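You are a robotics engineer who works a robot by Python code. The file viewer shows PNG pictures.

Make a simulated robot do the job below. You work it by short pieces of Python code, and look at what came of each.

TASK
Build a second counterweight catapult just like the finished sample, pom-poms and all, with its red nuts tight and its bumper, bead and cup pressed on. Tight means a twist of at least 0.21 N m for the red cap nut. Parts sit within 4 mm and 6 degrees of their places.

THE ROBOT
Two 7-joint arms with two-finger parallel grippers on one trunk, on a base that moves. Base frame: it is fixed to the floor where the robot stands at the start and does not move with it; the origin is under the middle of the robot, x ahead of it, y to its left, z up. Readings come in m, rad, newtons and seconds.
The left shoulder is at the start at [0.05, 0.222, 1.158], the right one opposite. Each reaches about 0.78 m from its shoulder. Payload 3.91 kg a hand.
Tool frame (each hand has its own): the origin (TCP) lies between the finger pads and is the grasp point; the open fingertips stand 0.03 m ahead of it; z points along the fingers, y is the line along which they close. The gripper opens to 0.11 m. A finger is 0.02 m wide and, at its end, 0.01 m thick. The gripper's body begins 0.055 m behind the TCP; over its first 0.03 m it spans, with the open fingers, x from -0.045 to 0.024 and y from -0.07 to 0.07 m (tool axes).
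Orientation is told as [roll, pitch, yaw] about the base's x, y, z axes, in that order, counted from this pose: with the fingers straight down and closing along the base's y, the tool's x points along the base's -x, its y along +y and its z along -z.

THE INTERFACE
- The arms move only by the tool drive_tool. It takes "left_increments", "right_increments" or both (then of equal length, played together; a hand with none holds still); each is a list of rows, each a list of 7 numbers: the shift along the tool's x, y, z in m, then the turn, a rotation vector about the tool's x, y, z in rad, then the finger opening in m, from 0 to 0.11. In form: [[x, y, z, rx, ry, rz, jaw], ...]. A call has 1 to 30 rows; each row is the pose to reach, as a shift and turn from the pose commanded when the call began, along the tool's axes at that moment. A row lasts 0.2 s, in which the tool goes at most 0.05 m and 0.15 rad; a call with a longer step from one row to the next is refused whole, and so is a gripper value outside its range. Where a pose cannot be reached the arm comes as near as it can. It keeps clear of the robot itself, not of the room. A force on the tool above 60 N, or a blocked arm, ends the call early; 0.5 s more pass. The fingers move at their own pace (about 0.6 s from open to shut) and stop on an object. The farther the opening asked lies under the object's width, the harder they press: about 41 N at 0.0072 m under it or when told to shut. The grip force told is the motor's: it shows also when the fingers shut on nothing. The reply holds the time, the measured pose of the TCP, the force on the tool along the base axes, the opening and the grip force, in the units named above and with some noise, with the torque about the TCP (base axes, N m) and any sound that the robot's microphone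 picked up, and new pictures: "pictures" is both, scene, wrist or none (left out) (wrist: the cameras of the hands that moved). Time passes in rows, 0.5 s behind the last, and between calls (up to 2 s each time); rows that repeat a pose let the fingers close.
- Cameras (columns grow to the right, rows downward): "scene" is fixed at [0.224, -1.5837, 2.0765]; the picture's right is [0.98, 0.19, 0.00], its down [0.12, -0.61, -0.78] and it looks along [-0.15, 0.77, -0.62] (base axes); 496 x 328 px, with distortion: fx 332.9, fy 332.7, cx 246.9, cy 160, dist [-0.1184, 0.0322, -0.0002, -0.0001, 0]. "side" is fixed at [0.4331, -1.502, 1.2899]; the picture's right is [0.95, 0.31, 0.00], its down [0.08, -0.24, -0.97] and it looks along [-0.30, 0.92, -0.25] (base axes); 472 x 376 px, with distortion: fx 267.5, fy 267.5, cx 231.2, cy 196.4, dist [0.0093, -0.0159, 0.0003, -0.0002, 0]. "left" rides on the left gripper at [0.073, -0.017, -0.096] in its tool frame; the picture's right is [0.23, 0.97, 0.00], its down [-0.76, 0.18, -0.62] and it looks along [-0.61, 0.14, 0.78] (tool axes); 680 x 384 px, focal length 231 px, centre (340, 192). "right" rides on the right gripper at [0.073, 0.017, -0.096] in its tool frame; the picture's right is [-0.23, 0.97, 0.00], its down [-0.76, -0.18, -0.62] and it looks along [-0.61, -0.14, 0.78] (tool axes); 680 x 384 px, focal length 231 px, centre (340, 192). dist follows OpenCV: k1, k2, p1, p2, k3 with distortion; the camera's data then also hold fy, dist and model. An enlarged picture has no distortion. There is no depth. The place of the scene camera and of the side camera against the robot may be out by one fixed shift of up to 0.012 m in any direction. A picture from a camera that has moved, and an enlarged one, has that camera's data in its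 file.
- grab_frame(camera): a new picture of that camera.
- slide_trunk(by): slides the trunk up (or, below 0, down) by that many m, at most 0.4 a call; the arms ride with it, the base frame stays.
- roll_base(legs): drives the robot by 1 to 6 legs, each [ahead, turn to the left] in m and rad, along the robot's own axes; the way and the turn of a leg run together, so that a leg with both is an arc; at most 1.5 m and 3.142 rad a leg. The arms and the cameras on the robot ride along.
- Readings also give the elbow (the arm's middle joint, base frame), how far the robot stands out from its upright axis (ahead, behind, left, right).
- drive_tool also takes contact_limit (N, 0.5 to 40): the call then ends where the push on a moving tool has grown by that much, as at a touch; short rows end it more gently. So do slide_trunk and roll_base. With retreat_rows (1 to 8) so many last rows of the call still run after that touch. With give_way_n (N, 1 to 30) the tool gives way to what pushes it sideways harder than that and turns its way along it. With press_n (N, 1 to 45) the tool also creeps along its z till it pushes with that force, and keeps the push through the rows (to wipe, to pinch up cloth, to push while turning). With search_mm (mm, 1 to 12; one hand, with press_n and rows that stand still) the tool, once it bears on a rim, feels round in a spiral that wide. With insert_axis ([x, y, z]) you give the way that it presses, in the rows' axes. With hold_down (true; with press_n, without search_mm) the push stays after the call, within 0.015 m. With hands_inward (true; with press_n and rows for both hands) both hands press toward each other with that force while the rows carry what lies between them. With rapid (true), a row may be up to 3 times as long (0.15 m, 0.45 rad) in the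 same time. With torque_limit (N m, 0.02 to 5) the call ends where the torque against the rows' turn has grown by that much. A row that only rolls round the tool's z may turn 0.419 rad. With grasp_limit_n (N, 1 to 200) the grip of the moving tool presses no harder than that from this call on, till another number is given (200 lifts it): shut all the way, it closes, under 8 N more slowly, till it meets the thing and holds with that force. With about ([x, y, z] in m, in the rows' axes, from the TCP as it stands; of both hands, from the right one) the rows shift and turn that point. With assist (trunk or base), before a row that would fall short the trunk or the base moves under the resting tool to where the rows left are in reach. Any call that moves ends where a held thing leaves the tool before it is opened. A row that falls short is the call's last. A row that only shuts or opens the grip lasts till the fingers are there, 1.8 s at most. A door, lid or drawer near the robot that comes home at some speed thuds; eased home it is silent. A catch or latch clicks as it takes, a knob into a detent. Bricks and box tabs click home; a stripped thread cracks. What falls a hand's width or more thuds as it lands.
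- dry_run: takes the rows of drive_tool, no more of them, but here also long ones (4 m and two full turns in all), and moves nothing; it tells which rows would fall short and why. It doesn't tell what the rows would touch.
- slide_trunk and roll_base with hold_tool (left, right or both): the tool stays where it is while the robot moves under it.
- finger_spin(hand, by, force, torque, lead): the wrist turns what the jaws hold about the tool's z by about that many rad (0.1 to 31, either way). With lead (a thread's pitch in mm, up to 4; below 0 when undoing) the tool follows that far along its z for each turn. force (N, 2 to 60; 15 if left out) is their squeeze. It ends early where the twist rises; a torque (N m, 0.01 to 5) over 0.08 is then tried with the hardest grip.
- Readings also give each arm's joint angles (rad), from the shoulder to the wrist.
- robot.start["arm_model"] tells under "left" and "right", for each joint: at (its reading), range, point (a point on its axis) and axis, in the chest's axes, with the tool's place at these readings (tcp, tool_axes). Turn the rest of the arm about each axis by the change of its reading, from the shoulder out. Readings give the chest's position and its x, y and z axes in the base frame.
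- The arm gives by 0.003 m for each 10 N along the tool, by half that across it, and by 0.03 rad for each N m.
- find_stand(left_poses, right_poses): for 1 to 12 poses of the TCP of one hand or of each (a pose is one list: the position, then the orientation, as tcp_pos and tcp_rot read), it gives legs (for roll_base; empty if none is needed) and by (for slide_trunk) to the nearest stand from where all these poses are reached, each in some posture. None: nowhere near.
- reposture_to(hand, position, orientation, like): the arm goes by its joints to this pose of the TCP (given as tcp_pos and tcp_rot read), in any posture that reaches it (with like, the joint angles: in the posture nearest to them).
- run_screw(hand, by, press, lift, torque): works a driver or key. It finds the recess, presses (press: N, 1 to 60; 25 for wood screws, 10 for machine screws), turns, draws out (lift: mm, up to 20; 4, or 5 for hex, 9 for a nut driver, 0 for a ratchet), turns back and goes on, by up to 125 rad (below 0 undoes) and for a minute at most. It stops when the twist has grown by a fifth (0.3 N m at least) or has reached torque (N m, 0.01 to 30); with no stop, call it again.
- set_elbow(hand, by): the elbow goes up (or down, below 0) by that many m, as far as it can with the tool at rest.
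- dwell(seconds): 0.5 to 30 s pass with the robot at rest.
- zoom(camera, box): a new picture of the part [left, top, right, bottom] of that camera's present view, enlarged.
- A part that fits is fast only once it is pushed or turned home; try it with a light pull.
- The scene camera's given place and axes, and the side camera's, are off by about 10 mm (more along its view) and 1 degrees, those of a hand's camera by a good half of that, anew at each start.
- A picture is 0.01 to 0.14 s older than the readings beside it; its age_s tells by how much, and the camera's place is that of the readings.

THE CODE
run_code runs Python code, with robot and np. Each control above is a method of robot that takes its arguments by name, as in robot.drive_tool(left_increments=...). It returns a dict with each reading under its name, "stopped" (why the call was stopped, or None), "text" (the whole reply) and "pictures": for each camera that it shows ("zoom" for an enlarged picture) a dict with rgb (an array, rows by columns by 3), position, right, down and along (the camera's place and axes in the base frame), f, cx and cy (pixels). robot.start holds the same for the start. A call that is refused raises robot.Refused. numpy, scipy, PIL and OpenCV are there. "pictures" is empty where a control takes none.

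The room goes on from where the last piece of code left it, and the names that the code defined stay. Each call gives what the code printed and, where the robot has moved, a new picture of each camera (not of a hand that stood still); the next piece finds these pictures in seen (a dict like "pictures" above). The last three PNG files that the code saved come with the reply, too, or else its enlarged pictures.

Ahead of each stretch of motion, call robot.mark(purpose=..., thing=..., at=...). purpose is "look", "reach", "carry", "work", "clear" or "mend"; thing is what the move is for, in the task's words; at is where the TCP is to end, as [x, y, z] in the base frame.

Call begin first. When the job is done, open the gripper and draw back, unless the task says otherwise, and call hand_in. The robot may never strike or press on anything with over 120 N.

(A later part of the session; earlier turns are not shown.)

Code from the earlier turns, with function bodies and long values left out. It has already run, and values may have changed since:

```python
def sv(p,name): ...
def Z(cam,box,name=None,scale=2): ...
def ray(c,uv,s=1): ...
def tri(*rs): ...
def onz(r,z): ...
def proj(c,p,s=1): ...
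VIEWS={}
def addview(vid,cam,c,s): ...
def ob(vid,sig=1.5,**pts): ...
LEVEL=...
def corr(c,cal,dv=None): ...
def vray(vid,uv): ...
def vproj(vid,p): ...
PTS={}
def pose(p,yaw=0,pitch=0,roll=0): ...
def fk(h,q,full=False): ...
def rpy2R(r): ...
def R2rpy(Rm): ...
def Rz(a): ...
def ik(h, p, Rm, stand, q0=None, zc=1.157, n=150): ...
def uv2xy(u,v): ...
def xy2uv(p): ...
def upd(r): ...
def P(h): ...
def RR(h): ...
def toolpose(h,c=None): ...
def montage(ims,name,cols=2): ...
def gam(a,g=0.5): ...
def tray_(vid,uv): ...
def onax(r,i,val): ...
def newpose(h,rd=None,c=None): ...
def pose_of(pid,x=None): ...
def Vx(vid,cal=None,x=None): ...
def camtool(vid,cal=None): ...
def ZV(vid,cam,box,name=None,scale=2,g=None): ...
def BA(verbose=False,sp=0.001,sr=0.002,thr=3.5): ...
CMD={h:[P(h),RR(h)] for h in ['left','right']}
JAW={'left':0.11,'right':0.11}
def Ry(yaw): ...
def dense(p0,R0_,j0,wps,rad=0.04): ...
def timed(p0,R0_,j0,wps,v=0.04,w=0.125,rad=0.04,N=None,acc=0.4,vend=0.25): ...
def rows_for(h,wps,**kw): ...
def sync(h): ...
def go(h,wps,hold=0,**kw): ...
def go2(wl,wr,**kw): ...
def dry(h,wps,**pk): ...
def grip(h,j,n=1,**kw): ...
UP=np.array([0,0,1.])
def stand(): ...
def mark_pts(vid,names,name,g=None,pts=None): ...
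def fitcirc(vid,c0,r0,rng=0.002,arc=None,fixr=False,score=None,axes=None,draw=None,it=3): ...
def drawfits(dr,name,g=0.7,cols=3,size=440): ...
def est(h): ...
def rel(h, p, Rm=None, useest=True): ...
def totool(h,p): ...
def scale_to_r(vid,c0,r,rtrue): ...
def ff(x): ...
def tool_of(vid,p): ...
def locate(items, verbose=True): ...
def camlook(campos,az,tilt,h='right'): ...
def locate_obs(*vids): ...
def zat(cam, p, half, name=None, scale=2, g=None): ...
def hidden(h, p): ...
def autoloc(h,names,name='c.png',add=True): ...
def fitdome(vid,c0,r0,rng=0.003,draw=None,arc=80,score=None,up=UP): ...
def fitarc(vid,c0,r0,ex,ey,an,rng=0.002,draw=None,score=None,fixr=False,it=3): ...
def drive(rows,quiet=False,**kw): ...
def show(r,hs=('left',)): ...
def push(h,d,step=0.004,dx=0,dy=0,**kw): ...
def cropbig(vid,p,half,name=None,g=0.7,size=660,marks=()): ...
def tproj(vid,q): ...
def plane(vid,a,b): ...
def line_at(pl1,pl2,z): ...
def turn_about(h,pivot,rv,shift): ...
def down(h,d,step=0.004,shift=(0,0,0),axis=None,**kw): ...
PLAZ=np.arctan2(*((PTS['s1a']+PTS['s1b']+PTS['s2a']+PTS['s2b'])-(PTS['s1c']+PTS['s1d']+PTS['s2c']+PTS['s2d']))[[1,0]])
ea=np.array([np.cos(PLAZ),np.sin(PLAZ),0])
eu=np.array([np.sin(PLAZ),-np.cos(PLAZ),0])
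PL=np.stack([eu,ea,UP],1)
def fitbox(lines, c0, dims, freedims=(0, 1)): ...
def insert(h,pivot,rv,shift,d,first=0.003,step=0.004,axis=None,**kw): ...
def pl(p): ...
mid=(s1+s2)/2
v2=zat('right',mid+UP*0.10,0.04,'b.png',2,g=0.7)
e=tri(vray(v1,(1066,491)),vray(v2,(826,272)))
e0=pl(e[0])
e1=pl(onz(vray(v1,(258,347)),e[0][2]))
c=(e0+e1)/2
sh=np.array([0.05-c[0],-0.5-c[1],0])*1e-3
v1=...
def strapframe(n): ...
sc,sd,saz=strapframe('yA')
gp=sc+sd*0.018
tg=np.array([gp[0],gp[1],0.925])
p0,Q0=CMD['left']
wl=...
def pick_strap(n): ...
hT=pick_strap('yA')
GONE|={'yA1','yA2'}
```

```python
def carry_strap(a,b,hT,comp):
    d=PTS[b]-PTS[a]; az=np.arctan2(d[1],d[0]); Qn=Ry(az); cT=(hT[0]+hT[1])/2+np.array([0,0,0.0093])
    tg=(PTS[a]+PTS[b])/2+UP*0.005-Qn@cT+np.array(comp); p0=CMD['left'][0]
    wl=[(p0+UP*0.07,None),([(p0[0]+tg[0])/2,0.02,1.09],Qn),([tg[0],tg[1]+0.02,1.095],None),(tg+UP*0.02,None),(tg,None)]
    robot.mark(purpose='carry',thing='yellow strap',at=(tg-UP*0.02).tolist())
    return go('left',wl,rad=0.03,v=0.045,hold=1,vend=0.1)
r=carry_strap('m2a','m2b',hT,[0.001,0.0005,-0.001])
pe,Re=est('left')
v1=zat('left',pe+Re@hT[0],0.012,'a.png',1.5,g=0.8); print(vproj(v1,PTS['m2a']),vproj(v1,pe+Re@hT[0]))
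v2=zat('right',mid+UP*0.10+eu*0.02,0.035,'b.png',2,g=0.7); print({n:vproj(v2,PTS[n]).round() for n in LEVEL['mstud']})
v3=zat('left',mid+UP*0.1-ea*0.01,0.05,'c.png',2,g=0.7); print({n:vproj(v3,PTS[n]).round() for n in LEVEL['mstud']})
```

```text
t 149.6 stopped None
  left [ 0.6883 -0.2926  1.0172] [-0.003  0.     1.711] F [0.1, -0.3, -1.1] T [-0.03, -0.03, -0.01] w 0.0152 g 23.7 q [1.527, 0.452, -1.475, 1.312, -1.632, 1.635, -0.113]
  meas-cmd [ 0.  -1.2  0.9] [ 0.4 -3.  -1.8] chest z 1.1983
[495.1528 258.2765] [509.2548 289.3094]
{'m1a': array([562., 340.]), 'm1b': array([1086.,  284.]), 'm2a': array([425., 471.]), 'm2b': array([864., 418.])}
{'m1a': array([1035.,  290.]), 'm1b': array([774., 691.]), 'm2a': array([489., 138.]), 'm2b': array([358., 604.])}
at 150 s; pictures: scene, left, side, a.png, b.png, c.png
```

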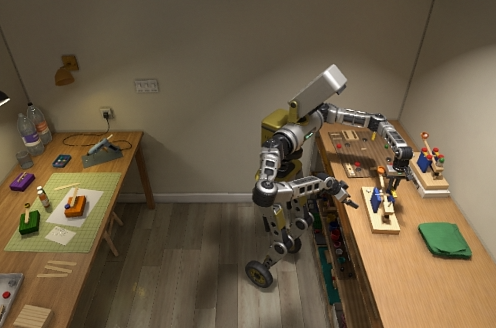

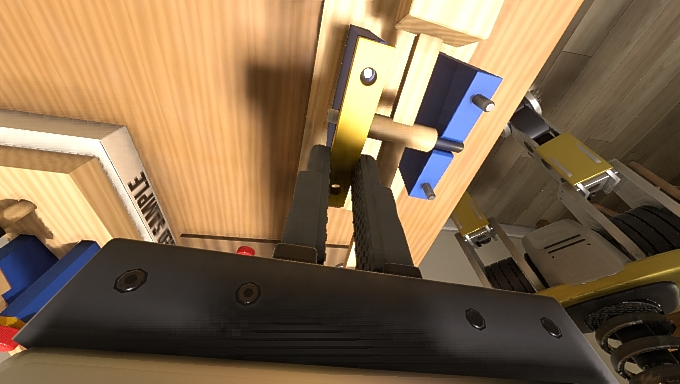

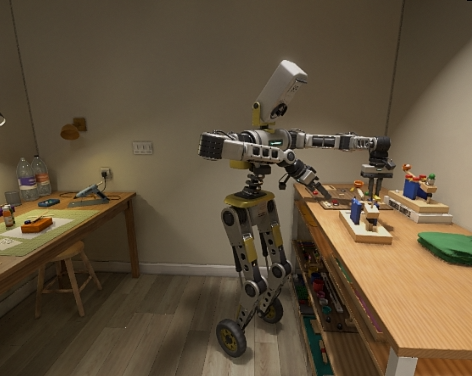

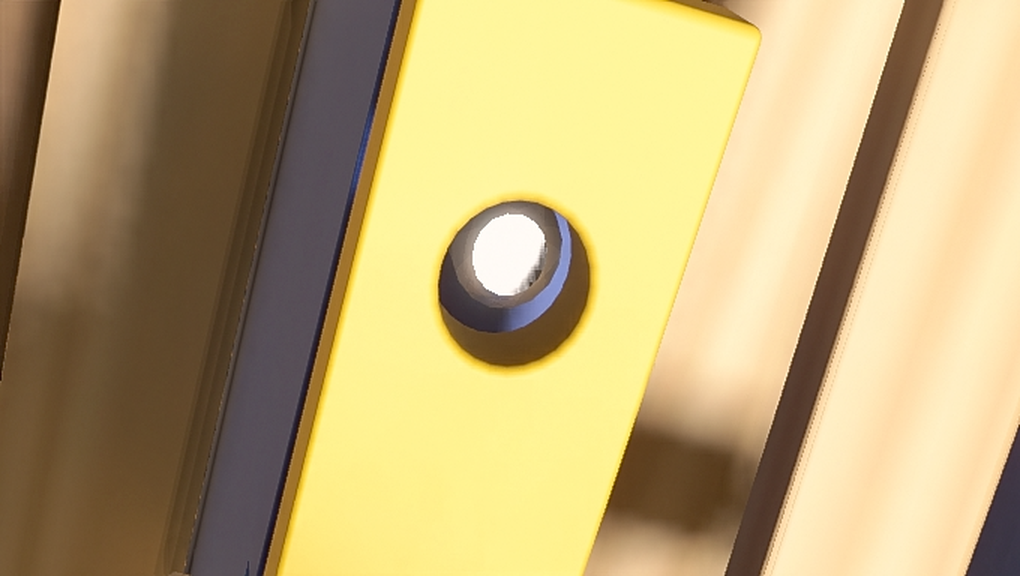

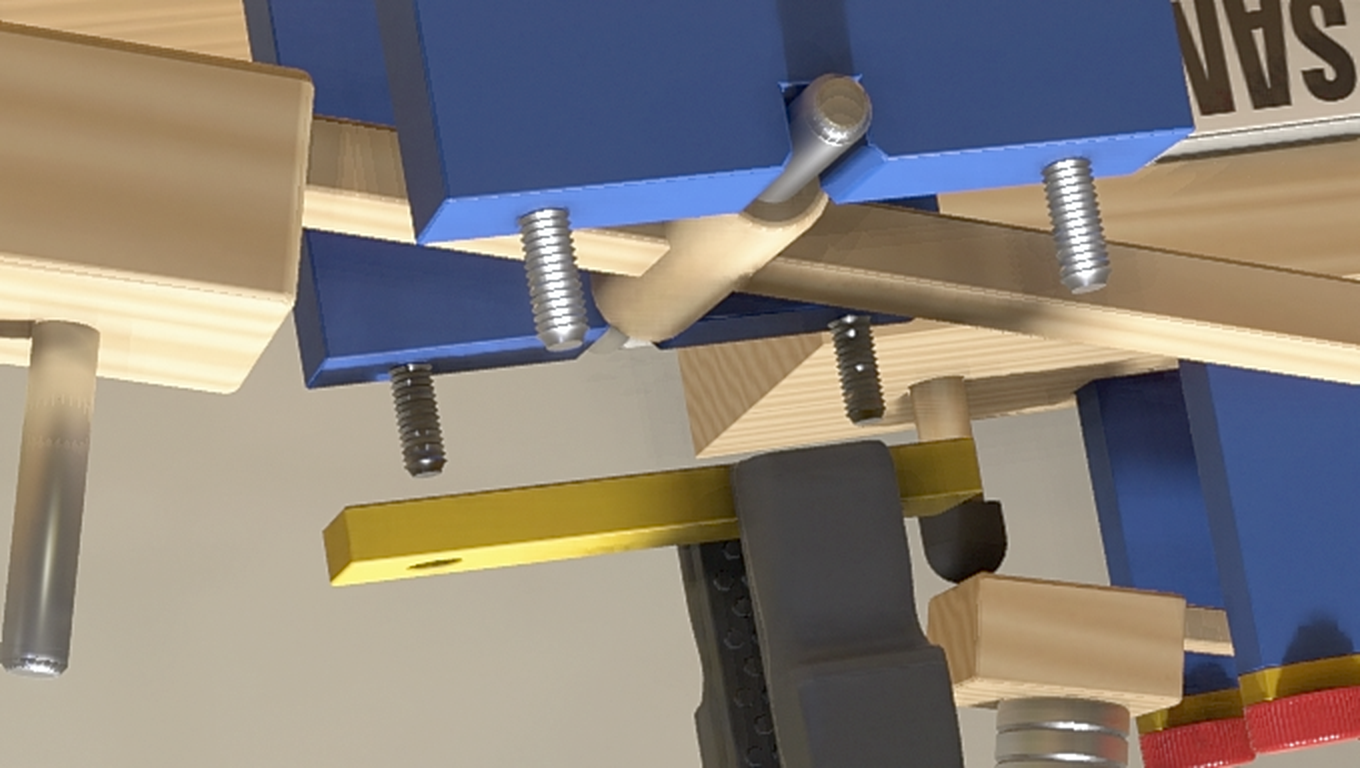

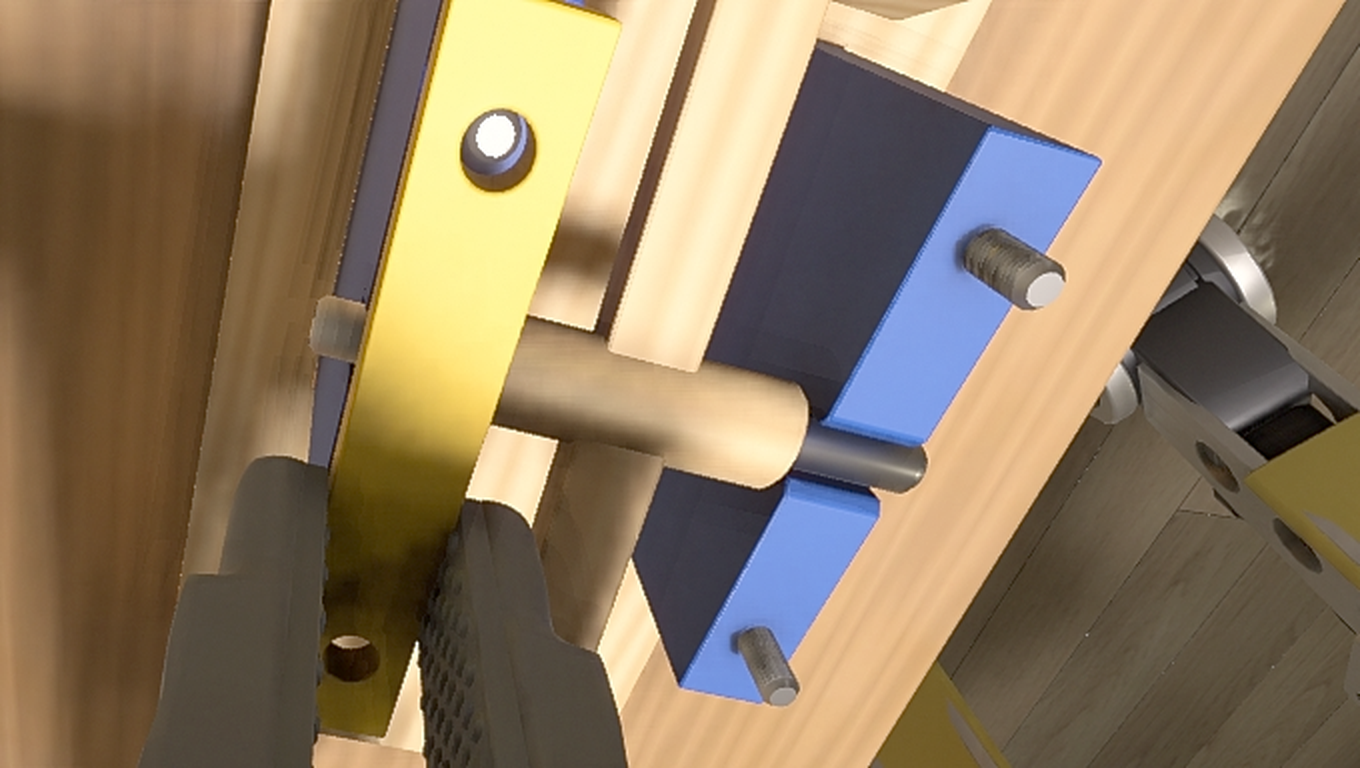

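```python
import inspect
print(P('left'),CMD['left'],JAW)
print({k:np.round(v,4) for k,v in PTS.items()})
```

```text
[ 0.6883 -0.2926  1.0172] [array([ 0.6883, -0.2914,  1.0163]), array([[ 0.1415, -0.9899,  0.    ],
       [-0.9899, -0.1415, -0.    ],
       [-0.    , -0.    , -1.    ]])] {'left': 0.0, 'right': 0.11}
{'S_axle': array([0.9008, 0.0059, 1.0004]), 'S_b1': array([ 0.9506, -0.0963,  0.9955]), 'S_b2': array([ 0.9897, -0.088 ,  0.9965]), 'S_b3': array([ 0.9895, -0.0801,  0.9699]), 'S_b4': array([ 0.9497, -0.0902,  0.9696]), 'S_n1': array([0.9047, 0.041 , 1.0259]), 'S_n2': array([ 0.9185, -0.0219,  1.0263]), 'S_n3': array([0.971 , 0.0561, 1.0262]), 'S_pom': array([0.8859, 0.1204, 0.919 ]), 'S_pomcup': array([0.9201, 0.1314, 1.0606]), 'S_tip': array([0.9029, 0.174 , 1.0457]), 'S_ub1': array([0.8955, 0.0512, 0.916 ]), 'S_ub2': array([ 0.9152, -0.0368,  0.9163]), 'S_ub3': array([ 0.9302, -0.0323,  0.9159]), 'blkA': array([ 0.6465, -0.0034,  0.8888]), 'blkB': array([0.6865, 0.0072, 0.8891]), 'c1': array([ 0.5719, -0.174 ,  0.8754]), 'c1bot': array([ 0.5721, -0.1738,  0.8415]), 'c2': array([ 0.7004, -0.1565,  0.8756]), 'c3': array([ 0.7408, -0.4533,  0.8755]), 'c4': array([ 0.6121, -0.4707,  0.8755]), 'cup': array([0.4934, 0.1218, 0.8727]), 'd1': array([ 0.6057, -0.2046,  0.8755]), 'd2': array([ 0.675 , -0.1952,  0.8755]), 'hole': array([ 0.6693, -0.4127,  0.8755]), 'n1': array([0.5632, 0.0466, 0.8607]), 'n2': array([0.7448, 0.0136, 0.8608]), 'n3': array([0.7704, 0.0776, 0.8607]), 'n4': array([0.4566, 0.2134, 0.8606]), 'pb1': array([ 0.5191, -0.064 ,  0.8527]), 'pb2': array([ 0.5479, -0.0564,  0.853 ]), 'pb3': array([0.4892, 0.0471, 0.8527]), 'peg': array([0.6032, 0.238 , 0.8778]), 'pin': array([0.659 , 0.0325, 0.9302]), 'pom1': array([ 0.5294, -0.0452,  0.8594]), 'pom2':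 array([ 0.5187, -0.0046,  0.8594]), 'pom3': array([0.5077, 0.0361, 0.8594]), 'posttop': array([0.7992, 0.0473, 0.9103]), 'rk1': array([0.5003, 0.2818, 0.8677]), 'rk2': array([0.5867, 0.3072, 0.8664]), 's1a': array([ 0.6085, -0.2743,  0.8756]), 's1b': array([ 0.6244, -0.2723,  0.8755]), 's1c': array([ 0.637 , -0.3621,  0.8754]), 's1d': array([ 0.6207, -0.3644,  0.8755]), 's2a': array([ 0.6755, -0.2653,  0.8756]), 's2b': array([ 0.6919, -0.2631,  0.8755]), 's2c': array([ 0.7043, -0.3529,  0.8755]), 's2d': array([ 0.6878, -0.3552,  0.8756]), 'stA1': array([0.5112, 0.3093, 0.9728]), 'stA2': array([0.4945, 0.3713, 0.9728]), 'stB1': array([0.5645, 0.3238, 0.9728]), 'stB2': array([0.5479, 0.3851, 0.9728]), 't1': array([ 0.5075, -0.0773,  0.8473]), 't2': array([0.8538, 0.0164, 0.8474]), 't3': array([0.7328, 0.4715, 0.8474]), 't4': array([0.3853, 0.3759, 0.8474]), 'tipA': array([0.5879, 0.27  , 0.8702]), 'tipB': array([0.601 , 0.2742, 0.8698]), 'w1': array([ 0.5678, -0.0017,  0.8565]), 'w2': array([0.7622, 0.1409, 0.8565]), 'w3': array([0.5125, 0.2433, 0.8566]), 'w4': array([0.6295, 0.3295, 0.8566]), 'yA1': array([0.6939, 0.2332, 0.8566]), 'yA2': array([0.7132, 0.2942, 0.8567]), 'yB1': array([0.6839, 0.3492, 0.8566]), 'yB2': array([0.6981, 0.4115, 0.8567]), 'blkC': array([0.6332, 0.0495, 0.8886]), 'blkD': array([0.6713, 0.0596, 0.89  ]), 'peg_0': array([0.6029, 0.2375, 0.8778]), 'tipA_0': array([0.5876, 0.2694, 0.8702]), 'tipB_0': array([0.6007, 0.2735, 0.8699]), 'pin_0': array([0.6585, 0.032 , 0.9301]), 'blkA_0': array([ 0.6459, -0.0039,  0.8887]), 'blkB_0': array([0.6858, 0.0067, 0.889 ]), 'blkC_0': array([0.6327, 0.0491, 0.8885]), 'blkD_0': array([0.6707, 0.059 , 0.8899]), 'cup_0': array([0.4931, 0.1216, 0.8728]), 'bead': array([0.7621, 0.2733, 0.8576]), 'bump': array([0.7284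, 0.1971, 0.8569]), 'uA1': array([0.5071, 0.2952, 0.9578]), 'uA2': array([0.5225, 0.2992, 0.9578]), 'uB1': array([0.5603, 0.3094, 0.9578]), 'uB2': array([0.5754, 0.3135, 0.9578]), 'm1a': array([ 0.6269, -0.3504,  0.98  ]), 'm1b': array([ 0.6189, -0.2868,  0.98  ]), 'm2a': array([ 0.6944, -0.3413,  0.9799]), 'm2b': array([ 0.6854, -0.2784,  0.98  ])}
at 150 s; pictures: none, as the robot has not moved
```

```python
m=(PTS['m2a']+PTS['m2b'])/2
va=zat('left',PTS['m2a'],0.022,'a.png',scale=1.5)
vb=zat('right',m,0.04,'b.png',scale=1.5)
print(va,vb, est('left'))
mark_pts(va,['m2a','m2b'],'a.png'); mark_pts(vb,['m2a','m2b','m1a','m1b'],'b.png')
pe,Re=est('left')
for h_ in hT: print(pe+Re@h_, vproj(va,pe+Re@h_), vproj(vb,pe+Re@h_))
```

```text
v107 v108 (array([ 0.6883, -0.2926,  1.0172]), array([[ 0.1397, -0.9902,  0.003 ],
       [-0.9902, -0.1397,  0.0004],
       [ 0.    , -0.003 , -1.    ]]))
v107 {'m2a': (509, 289)}
v108 {'m2a': (340, 309), 'm2b': (671, 269), 'm1a': (444, 210), 'm1b': (839, 167)}
[ 0.6956 -0.3424  0.9941] [519.1978 311.405 ] [345.0708 388.7203]
[ 0.6864 -0.2787  0.9942] [ 312.2197 1034.5503] [680.9874 344.8023]
at 150 s; pictures: a.png, b.png
```

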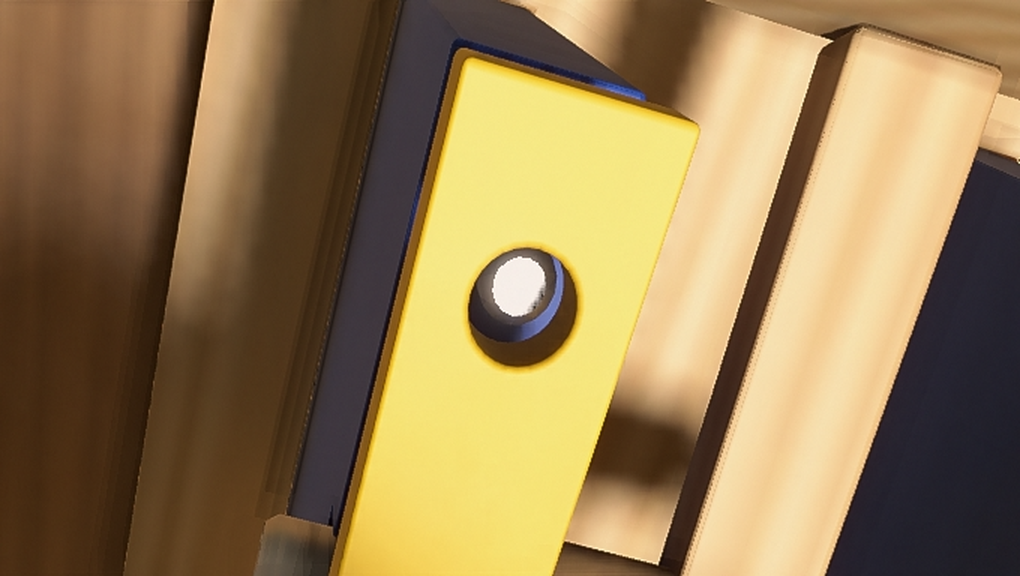

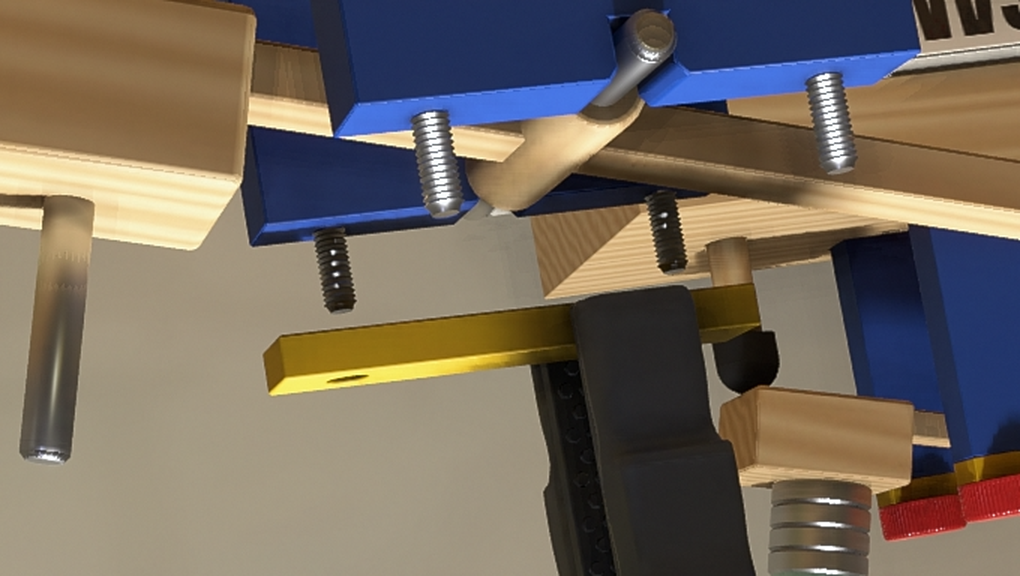

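```python
ob(va,m2a=(518,286)); ob(v3,m2a=(495,135),m1a=(1044,290),m1b=(783,695))
print(VIEWS[va]['pid'],VIEWS[v3]['pid'])
locate_obs(va,v3)
pe,Re=est('left'); print(pe,R2rpy(Re))
for h_,n in zip(hT,['m2a','m2b']):
    b=pe+Re@(h_+[0,0,0.0093]); print(n,((b-PTS[n])*1e3).round(2))
hh=onz(vray(va,(523,307)),0.9941); ss=onz(vray(va,(518,286)),0.980); print((hh-ss)*1e3)
p_,e_=tri(vray(va,(523,307)),vray(vb,(349,378))); q_,e2=tri(vray(va,(518,286)),vray(vb,(341,308))); print(p_,e_,q_,e2,(p_-q_)*1e3)
```

```text
l56 l56
l56 est-read [ 0.3  0.6 -1.1 -0.3 -0.4  0. ] res px [-0.   0.2  0.1  1.   1.4 -0.8 -2.5 -0.9]
[ 0.6886 -0.292   1.0161] [-0.0033  0.0004  1.711 ]
m2a [ 1.55 -0.51  3.77]
m2b [1.33 0.28 3.76]
[ 1.5821 -0.9962 14.1   ]
[ 0.6955 -0.3417  0.9922] [0.0003, 0.0003] [ 0.6944 -0.3412  0.9798] [0.0001, 0.0001] [ 1.1749 -0.4915 12.4172]
at 150 s; pictures: none, as the robot has not moved
```

```python
robot.mark(purpose='carry',thing='yellow strap',at=[0.687,-0.292,0.997])
r=down('left',0.024,step=0.003,shift=(-0.0013,0.0003,0),contact_limit=5,pictures='none')
vb=zat('right',m,0.04,'b.png',scale=1.5); va=zat('left',PTS['m2a'],0.022,'a.png',scale=1.5)
```

```text
t 151.9 stopped stopped in row 8 (left hand): the force on the tool changed by as much as was asked; the commanded pose now lies on the row's line, as far along as the tool got
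  left [ 0.6856 -0.2904  0.9966] [-0.003  0.002  1.711] F [0.5, 1.2, 0.4] T [-0.04, -0.01, 0.0] w 0.0152 g 23.5 q [1.494, 0.457, -1.487, 1.321, -1.653, 1.6, -0.108]
  meas-cmd [-1.4  0.7  0.9] [-1.6 -3.3 -1.7] chest z 1.1982
at 152 s; pictures: scene, left, side, b.png, a.png
```

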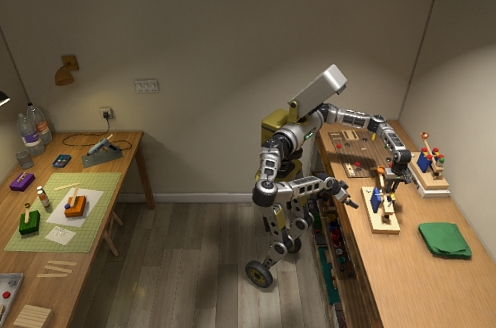

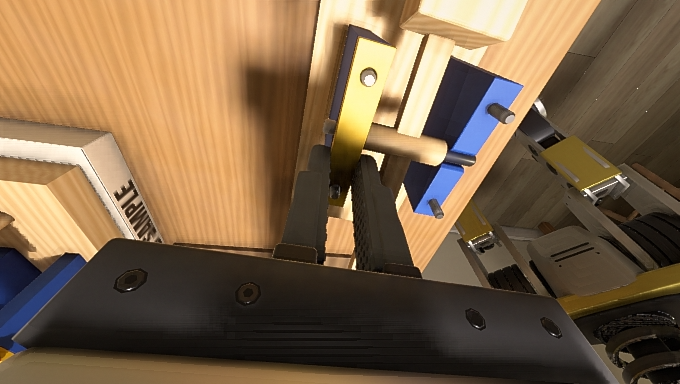

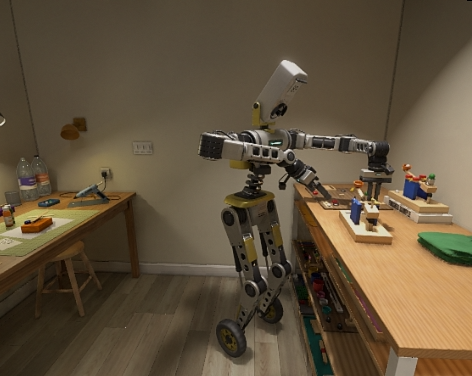

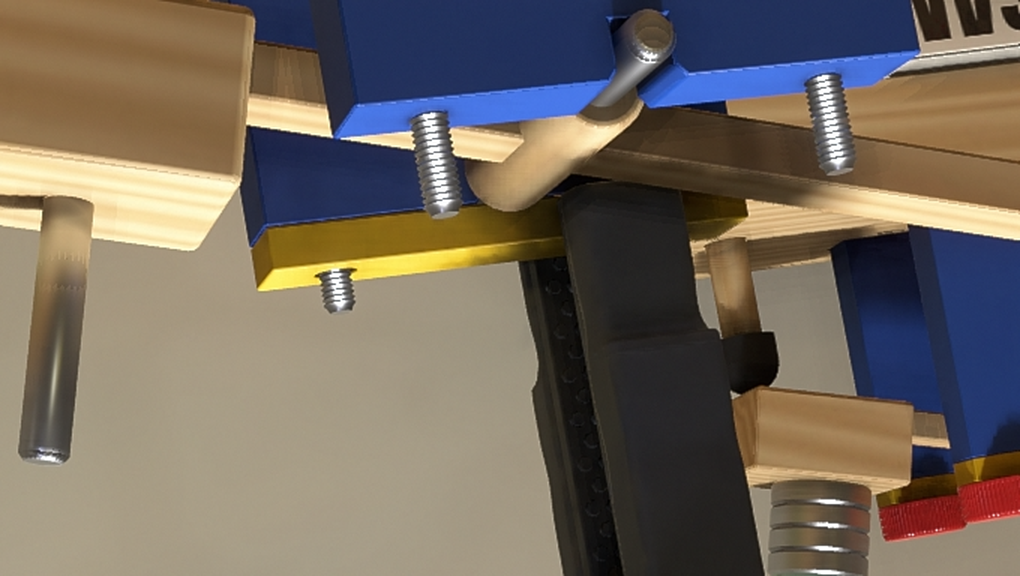

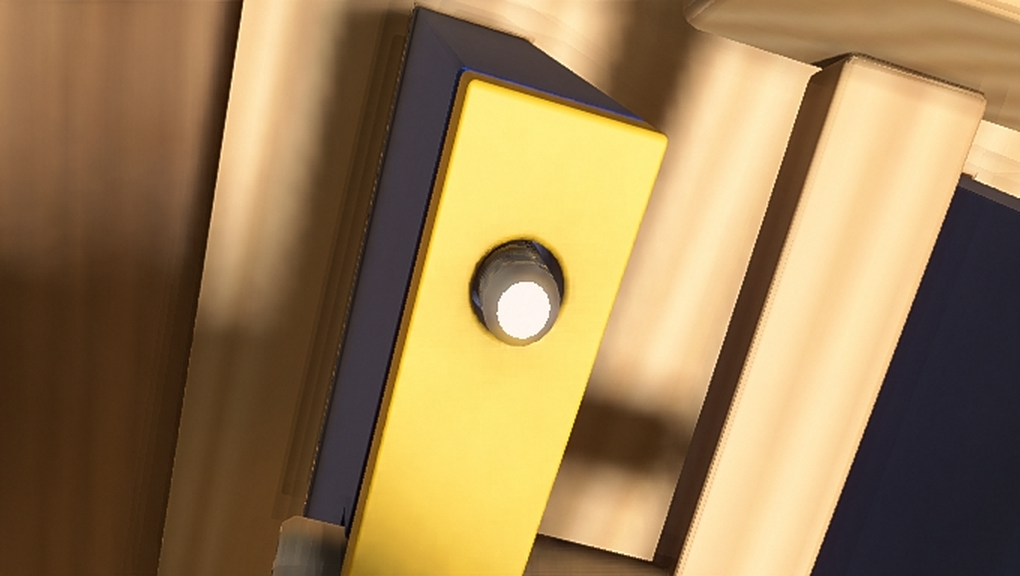

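```python
robot.mark(purpose='clear',thing='yellow strap',at=[0.687,-0.29,1.06])
r=grip('left',0.023,pictures='none',quiet=True)
sc,sd,saz=strapframe('yB'); gp=sc+sd*0.018; print(sc,sd,saz,GONE)
p0=CMD['left'][0]
robot.mark(purpose='reach',thing='yellow strap',at=[gp[0],gp[1],0.88])
wl=[(p0+UP*0.03,None,0.023),([p0[0],p0[1]+0.005,1.095],None,0.025),([p0[0],-0.08,1.09],None,0.028),([gp[0],gp[1]-0.03,0.985],Ry(saz),0.03),([gp[0],gp[1],0.925],None,0.03)]
r=go('left',wl,rad=0.03,v=0.045,hold=1,vend=0.15,pictures='none')
autoloc('left',['yB1','yB2','w4','w3','w2'])
```

```text
[0.691  0.3804 0.8567] [0.2221 0.975  0.    ] 1.3467995055617425 {'yA1', 'yA2'}
t 157.1 stopped None
  left [0.6931 0.3969 0.9269] [0.002 0.001 1.346] F [0.3, 0.2, -0.3] T [0.02, -0.02, 0.01] w 0.0299 g 0.1 q [1.246, 1.569, -1.667, 0.717, -1.246, 1.3, -2.229]
  meas-cmd [-1.9 -1.   1.9] [-0.5  2.2 -0.8] chest z 1.1964
  yB1 [-1.4 -0.   0. ] 3.74 0.004 True
  yB2 [-1.3 -0.2  0. ] 3.76 0.002 True
  w4 [-1.5  0.   0. ] 4.55 0.0 True
l58 est-read [ 1.3  0.  -0.   0.7 -0.6  1.3] res px [ 0.1 -0.7  0.6  1.2 -0.7 -0.2]
at 157 s; pictures: scene, left, side, c.png
```

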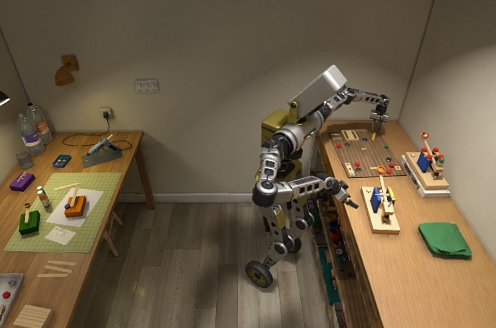

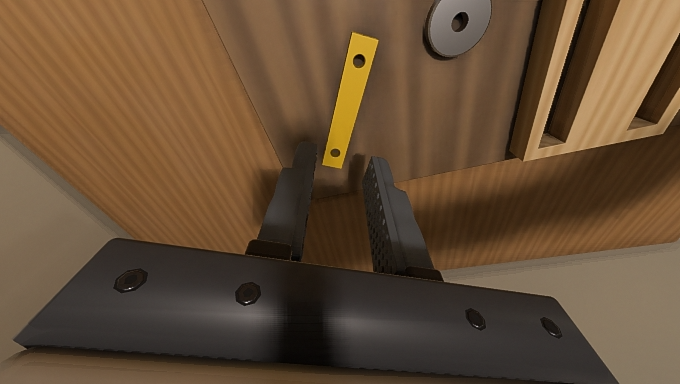

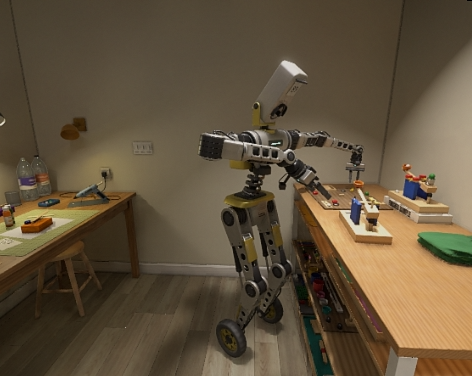

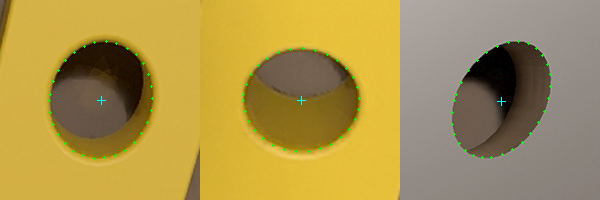

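```python
hT=pick_strap('yB'); GONE|={'yB1','yB2'}
```

```text
t 158.6 stopped None
  left [0.6945 0.3998 0.8786] [0.002 0.001 1.346] F [0.1, 0.2, 0.5] T [-0.01, 0.0, -0.02] w 0.0269 g 0.1 q [1.075, 1.457, -1.747, 0.567, -1.011, 1.185, -2.33]
  meas-cmd [-1.1  0.9  0.5] [-0.4  3.8 -0.3] chest z 1.1964
t 159.7 stopped None
  left [0.694  0.3996 0.8786] [0.002 0.001 1.346] F [0.2, -0.2, 0.1] T [0.0, 0.01, 0.01] w 0.0147 g 23.9 q [1.077, 1.461, -1.747, 0.574, -1.012, 1.183, -2.327]
  meas-cmd [-1.6  0.7  0.5] [-0.4  3.8 -0.3] chest z 1.1964
  w4 [-0.5  0.2  0. ] 4.55 0.001 True
l59 est-read [ 0.3 -0.2 -0.2  0.  -0.   0.1] res px [-0. -0.]
[0.6943 0.3994 0.8784] [0.002  0.001  1.3461]
1 [-0.7  0.   0. ] 0.003710667541204035 0.005521483033598963 [ 0.0514 -0.0004  0.0218]
2 [-0.9 -0.3  0. ] 0.0038541893675218103 0.07241426200402766 [-0.0122 -0.0002  0.0217]
at 160 s; pictures: scene, left, side, c.png
```

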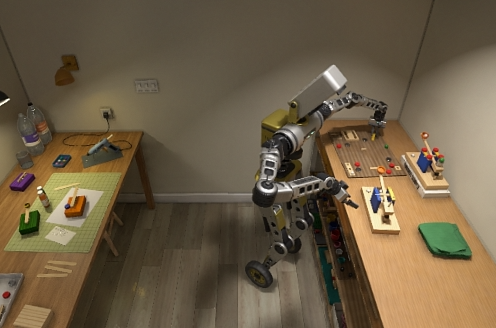

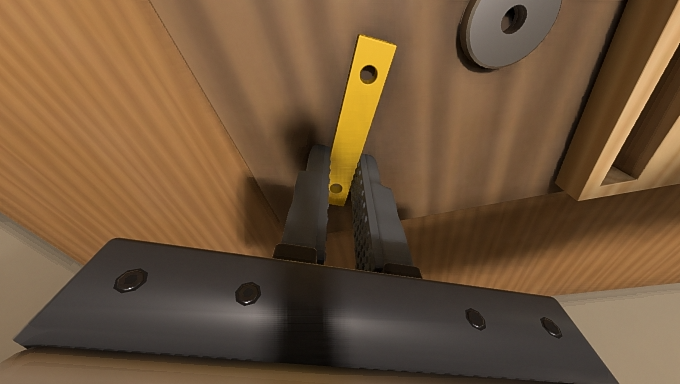

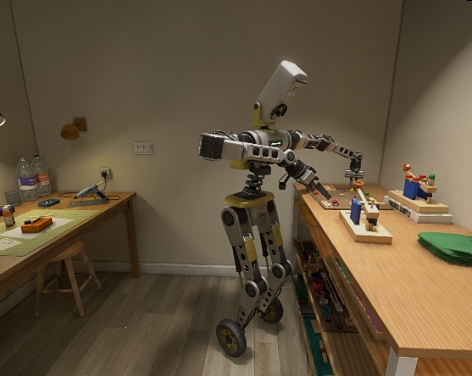

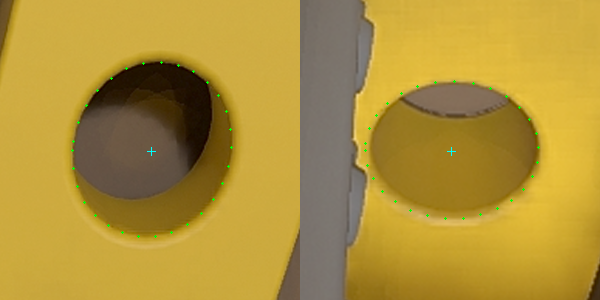

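```python
r=carry_strap('m1a','m1b',hT,(0,0,0))
m=(PTS['m1a']+PTS['m1b'])/2
va=zat('left',PTS['m1a'],0.022,'a.png',scale=1.5)
vb=zat('right',m,0.04,'b.png',scale=1.5)
vc=zat('left',(PTS['m2a']+PTS['m2b'])/2,0.045,'c.png',scale=1.5)
mark_pts(va,['m1a','m1b'],'a.png'); mark_pts(vb,['m2a','m2b','m1a','m1b'],'b.png'); mark_pts(vc,['m2a','m2b','m1a','m1b'],'c.png')
pe,Re=est('left')
for h_ in hT: print(pe+Re@h_, vproj(va,pe+Re@h_), vproj(vb,pe+Re@h_))
```

```text
t 164.8 stopped None
  left [ 0.617  -0.2995  1.0166] [-0.003 -0.002  1.697] F [0.6, 0.5, 1.3] T [0.01, 0.0, -0.01] w 0.0147 g 24.7 q [1.541, 0.469, -1.494, 1.58, -1.599, 1.637, 0.126]
  meas-cmd [-3.2 -0.4  0.6] [ 2.4 -2.7  1.4] chest z 1.1957
v121 {'m1a': (513, 285)}
v122 {'m2a': (205, 408), 'm2b': (536, 368), 'm1a': (309, 309), 'm1b': (704, 266)}
v123 {'m2a': (485, 44), 'm2b': (528, 463), 'm1a': (983, 176), 'm1b': (888, 535)}
[ 0.6239 -0.3504  0.9947] [566.2929 343.935 ] [333.6195 402.3375]
[ 0.6157 -0.2873  0.9949] [ 362.5325 1055.9941] [730.3202 356.0827]
at 165 s; pictures: scene, left, side, a.png, b.png, c.png
```

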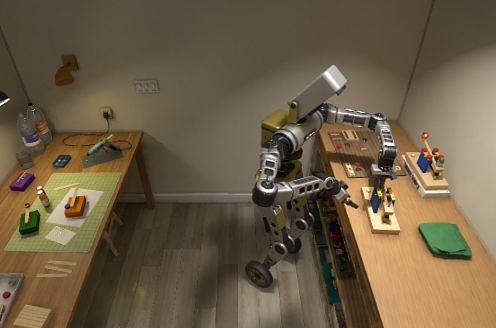

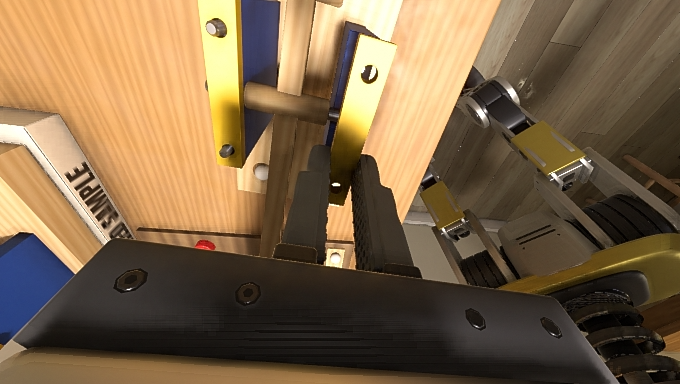

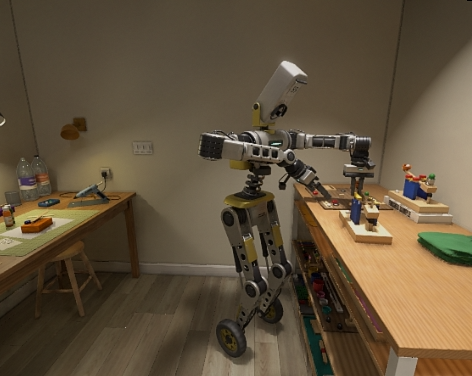

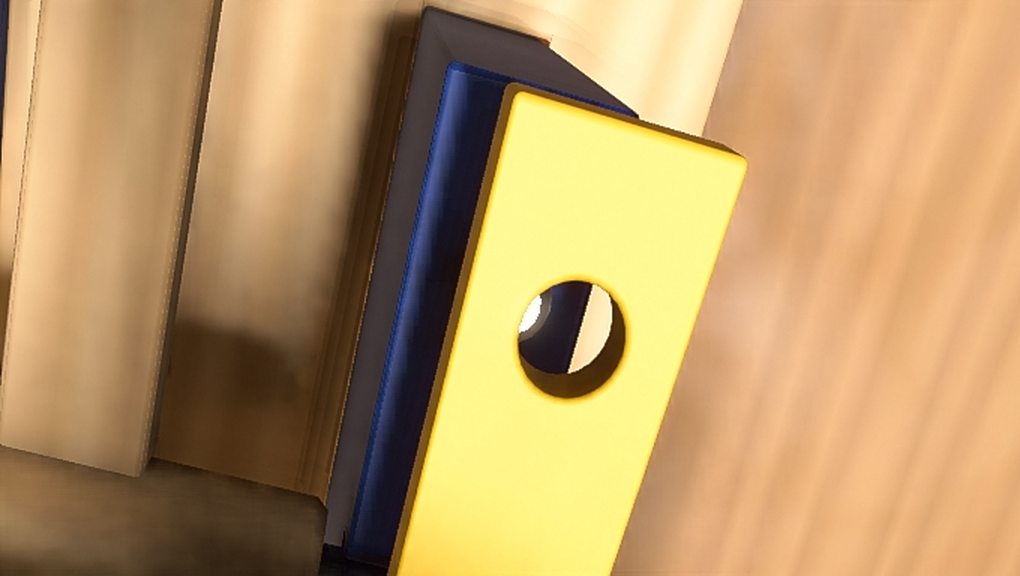

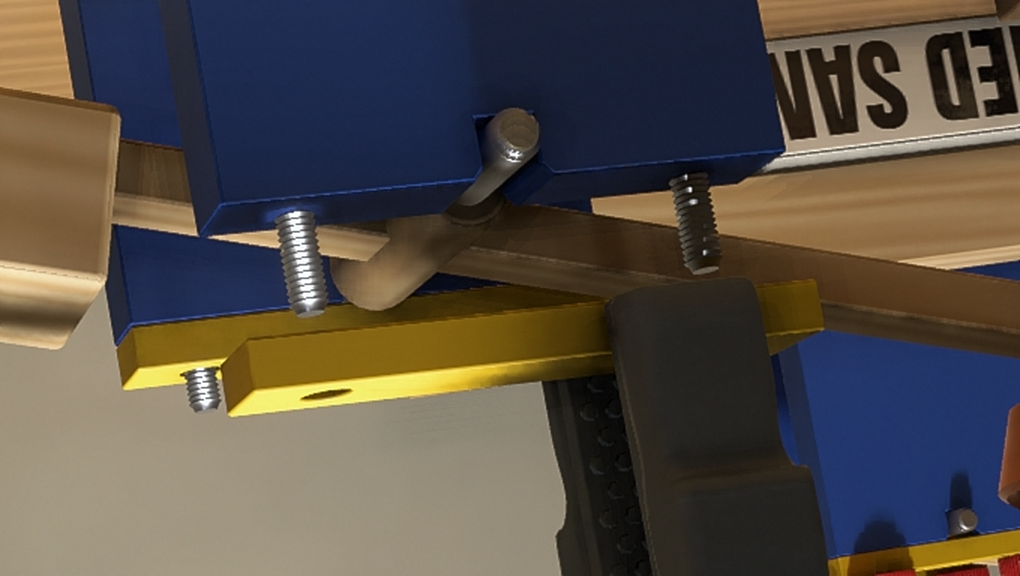

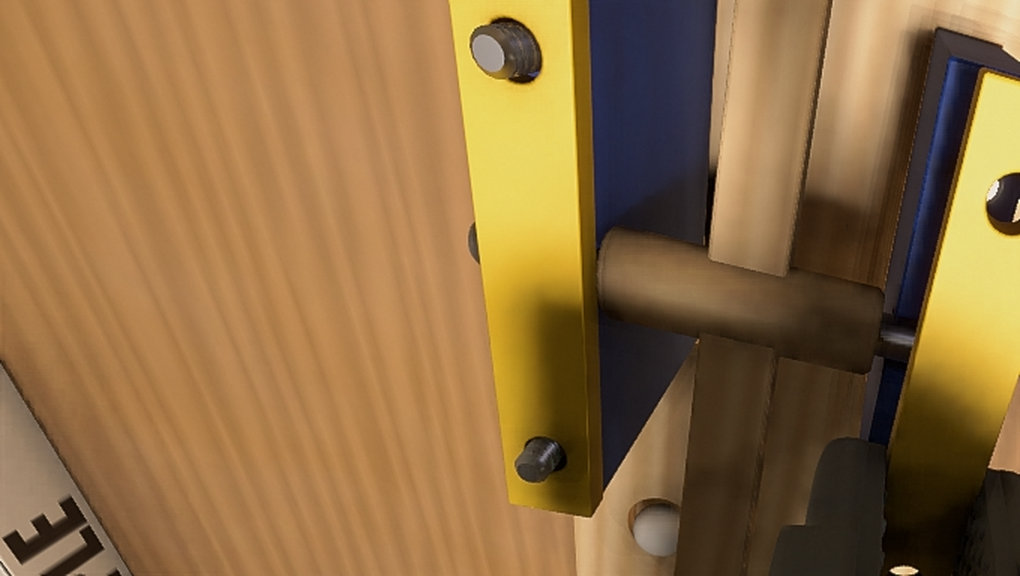

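```python
ob(va,sig=2.5,m1a=(515,305)); ob(vc,m2a=(488,52),m2b=(531,466))
locate_obs(va,vc)
pe,Re=est('left'); print(pe,R2rpy(Re))
for h_,n in zip(hT,['m1a','m1b']):
    b=pe+Re@(h_+[0,0,0.0093]); print(n,((b-PTS[n])*1e3).round(2))
p_,e_=tri(vray(va,(573,339)),vray(vb,(326,394))); q_,e2=tri(vray(va,(515,305)),vray(vb,(309,311))); print(p_,e_,q_,e2,(p_-q_)*1e3)
```

```text
l60 est-read [ 0.5 -1.  -0.1  0.5 -0.3  1.5] res px [-0.2 -2.1  1.1  1.5 -0.9  2.6]
[ 0.6175 -0.3005  1.0165] [-0.0033 -0.0024  1.6985]
m1a [-2.31 -1.01  5.22]
m1b [-2.63 -1.59  5.52]
[ 0.624  -0.3515  0.9933] [0.0002, 0.0002] [ 0.6269 -0.3504  0.9803] [0.0, 0.0] [-2.9078 -1.1984 13.0177]
at 165 s; pictures: none, as the robot has not moved
```

```python
robot.mark(purpose='carry',thing='yellow strap',at=[0.620,-0.299,0.996])
r=insert('left',pe,[0,0,0],np.array([0.0027,0.0012,0]),0.024,first=0.002,step=0.003,contact_limit=5,pictures='none')
vb=zat('right',m,0.04,'b.png',scale=1.5); va=zat('left',PTS['m1a'],0.022,'a.png',scale=1.5)
```

```text
t 167.4 stopped stopped in row 10 (left hand): the force on the tool changed by as much as was asked; the commanded pose now lies on the row's line, as far along as the tool got
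  left [ 0.6214 -0.2991  0.9956] [-0.003  0.005  1.694] F [0.6, 0.4, 0.4] T [-0.03, 0.01, 0.0] w 0.0147 g 23.7 q [1.506, 0.476, -1.51, 1.573, -1.63, 1.599, 0.11]
  meas-cmd [-1.5 -1.2  0.6] [-4.6 -3.6 -1.6] chest z 1.1957
at 167 s; pictures: scene, left, side, b.png, a.png
```

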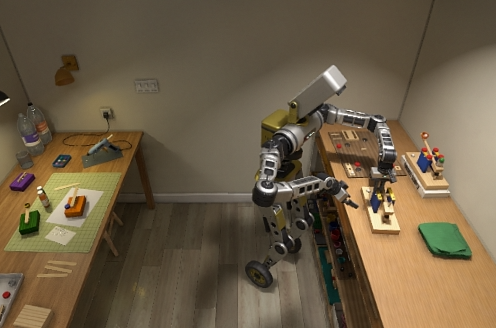

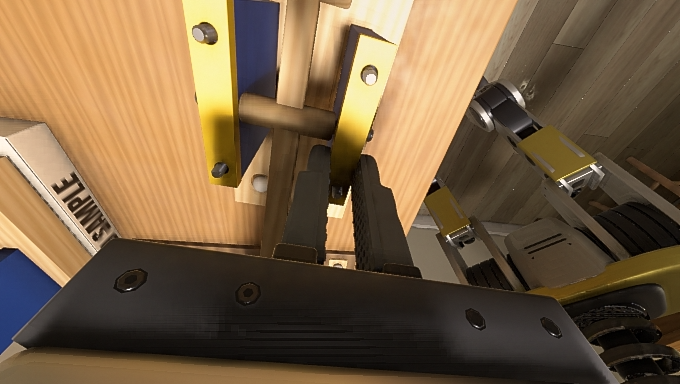

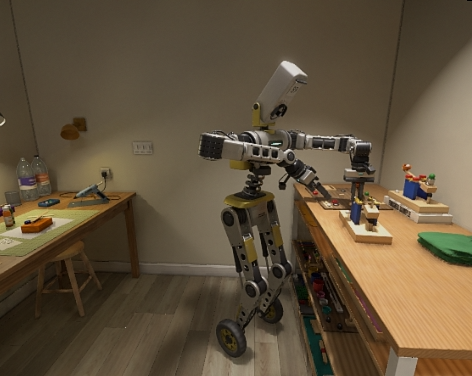

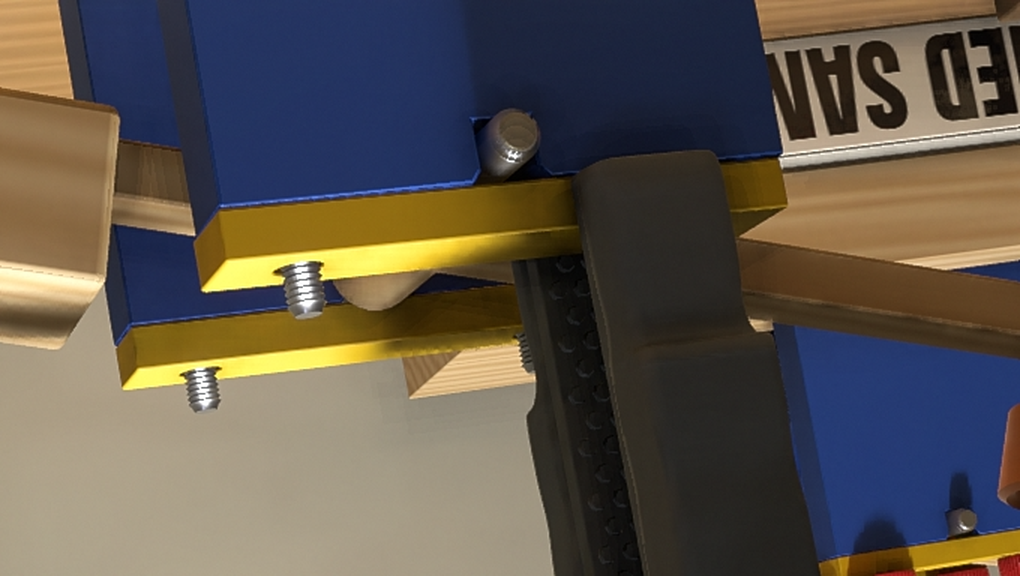

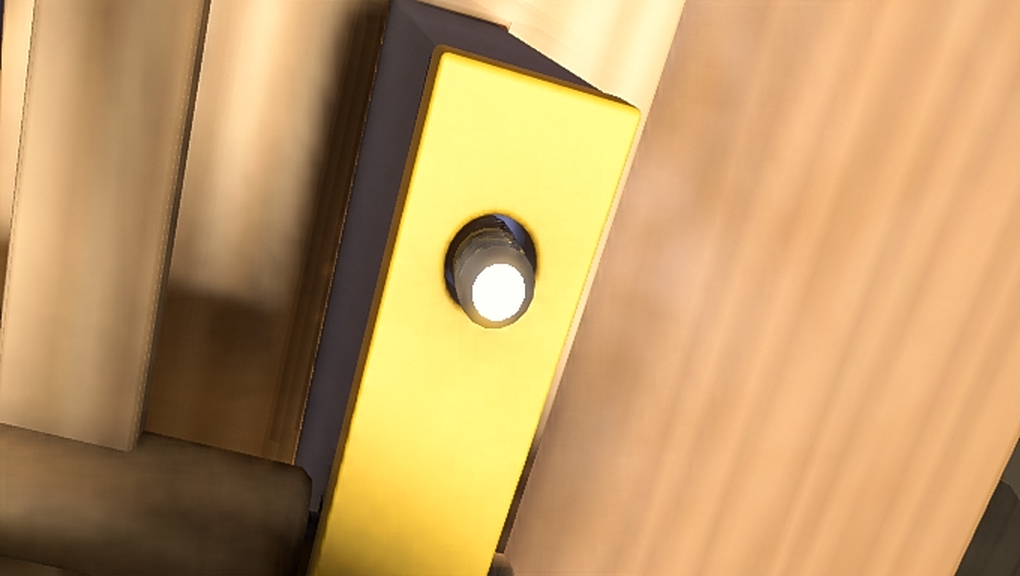

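```python
am=robot.start['arm_model']['left']
print(am if not isinstance(am,dict) else {k:(v if k!='joints' else [j['range'] for j in v]) for k,v in am.items()})
vd=zat('right',PTS['m1a']-UP*0.003,0.008,'a.png',scale=1.5)
vc=zat('left',(PTS['m2a']+PTS['m2b'])/2,0.045,'c.png',scale=1.5)
mark_pts(vc,['m2a','m2b','m1a','m1b'],'c.png'); mark_pts(va,['m1a'],'x.png')
print(vproj(vd,PTS['m1a']),vproj(vd,PTS['m1a']-UP*0.005))
ve=zat('right',PTS['S_n2'],0.05,'b.png',scale=1.5)
import os; os.remove('x.png')
```

```text
{'at': [1.85337, 0.78278, -1.28858, 1.9347, -1.19119, 1.93435, -1.88932], 'range': [[-1.15192, 2.96706], [-0.40143, 2.56563], [-2.56563, 2.56563], [0.03491, 2.51327], [-2.86234, 2.86234], [-2.00713, 2.00713], [-3.00197, 3.00197]], 'point': [[0.05, 0.1578, 0.0], [0.05, 0.2222, 0.0], [0.1108, 0.2852, 0.0176], [0.2641, 0.4185, 0.0679], [0.3079, 0.3451, 0.1077], [0.3653, 0.1713, 0.1774], [0.3653, 0.1713, 0.1224]], 'axis': [[0.0, -1.0, 0.0], [-0.2788, 0.0, 0.9604], [-0.6809, -0.7052, -0.1976], [0.4564, -0.1975, -0.8676], [-0.293, 0.8873, -0.3561], [0.9495, 0.3139, 0.0008], [-0.0009, 0.0003, 1.0]], 'slides': [False, False, False, False, False, False, False], 'tcp': [0.3655, 0.1712, -0.0126], 'tool_axes': [[-1.0, -0.0007, -0.0009], [-0.0007, 1.0, -0.0003], [0.0009, -0.0003, -1.0]]}
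v127 {'m2a': (479, 47), 'm2b': (532, 453), 'm1a': (988, 177), 'm1b': (886, 518)}
v125 {'m1a': (510, 290)}
[515.5965 308.955 ] [509.8716 275.7472]
at 167 s; pictures: a.png, c.png, b.png
```

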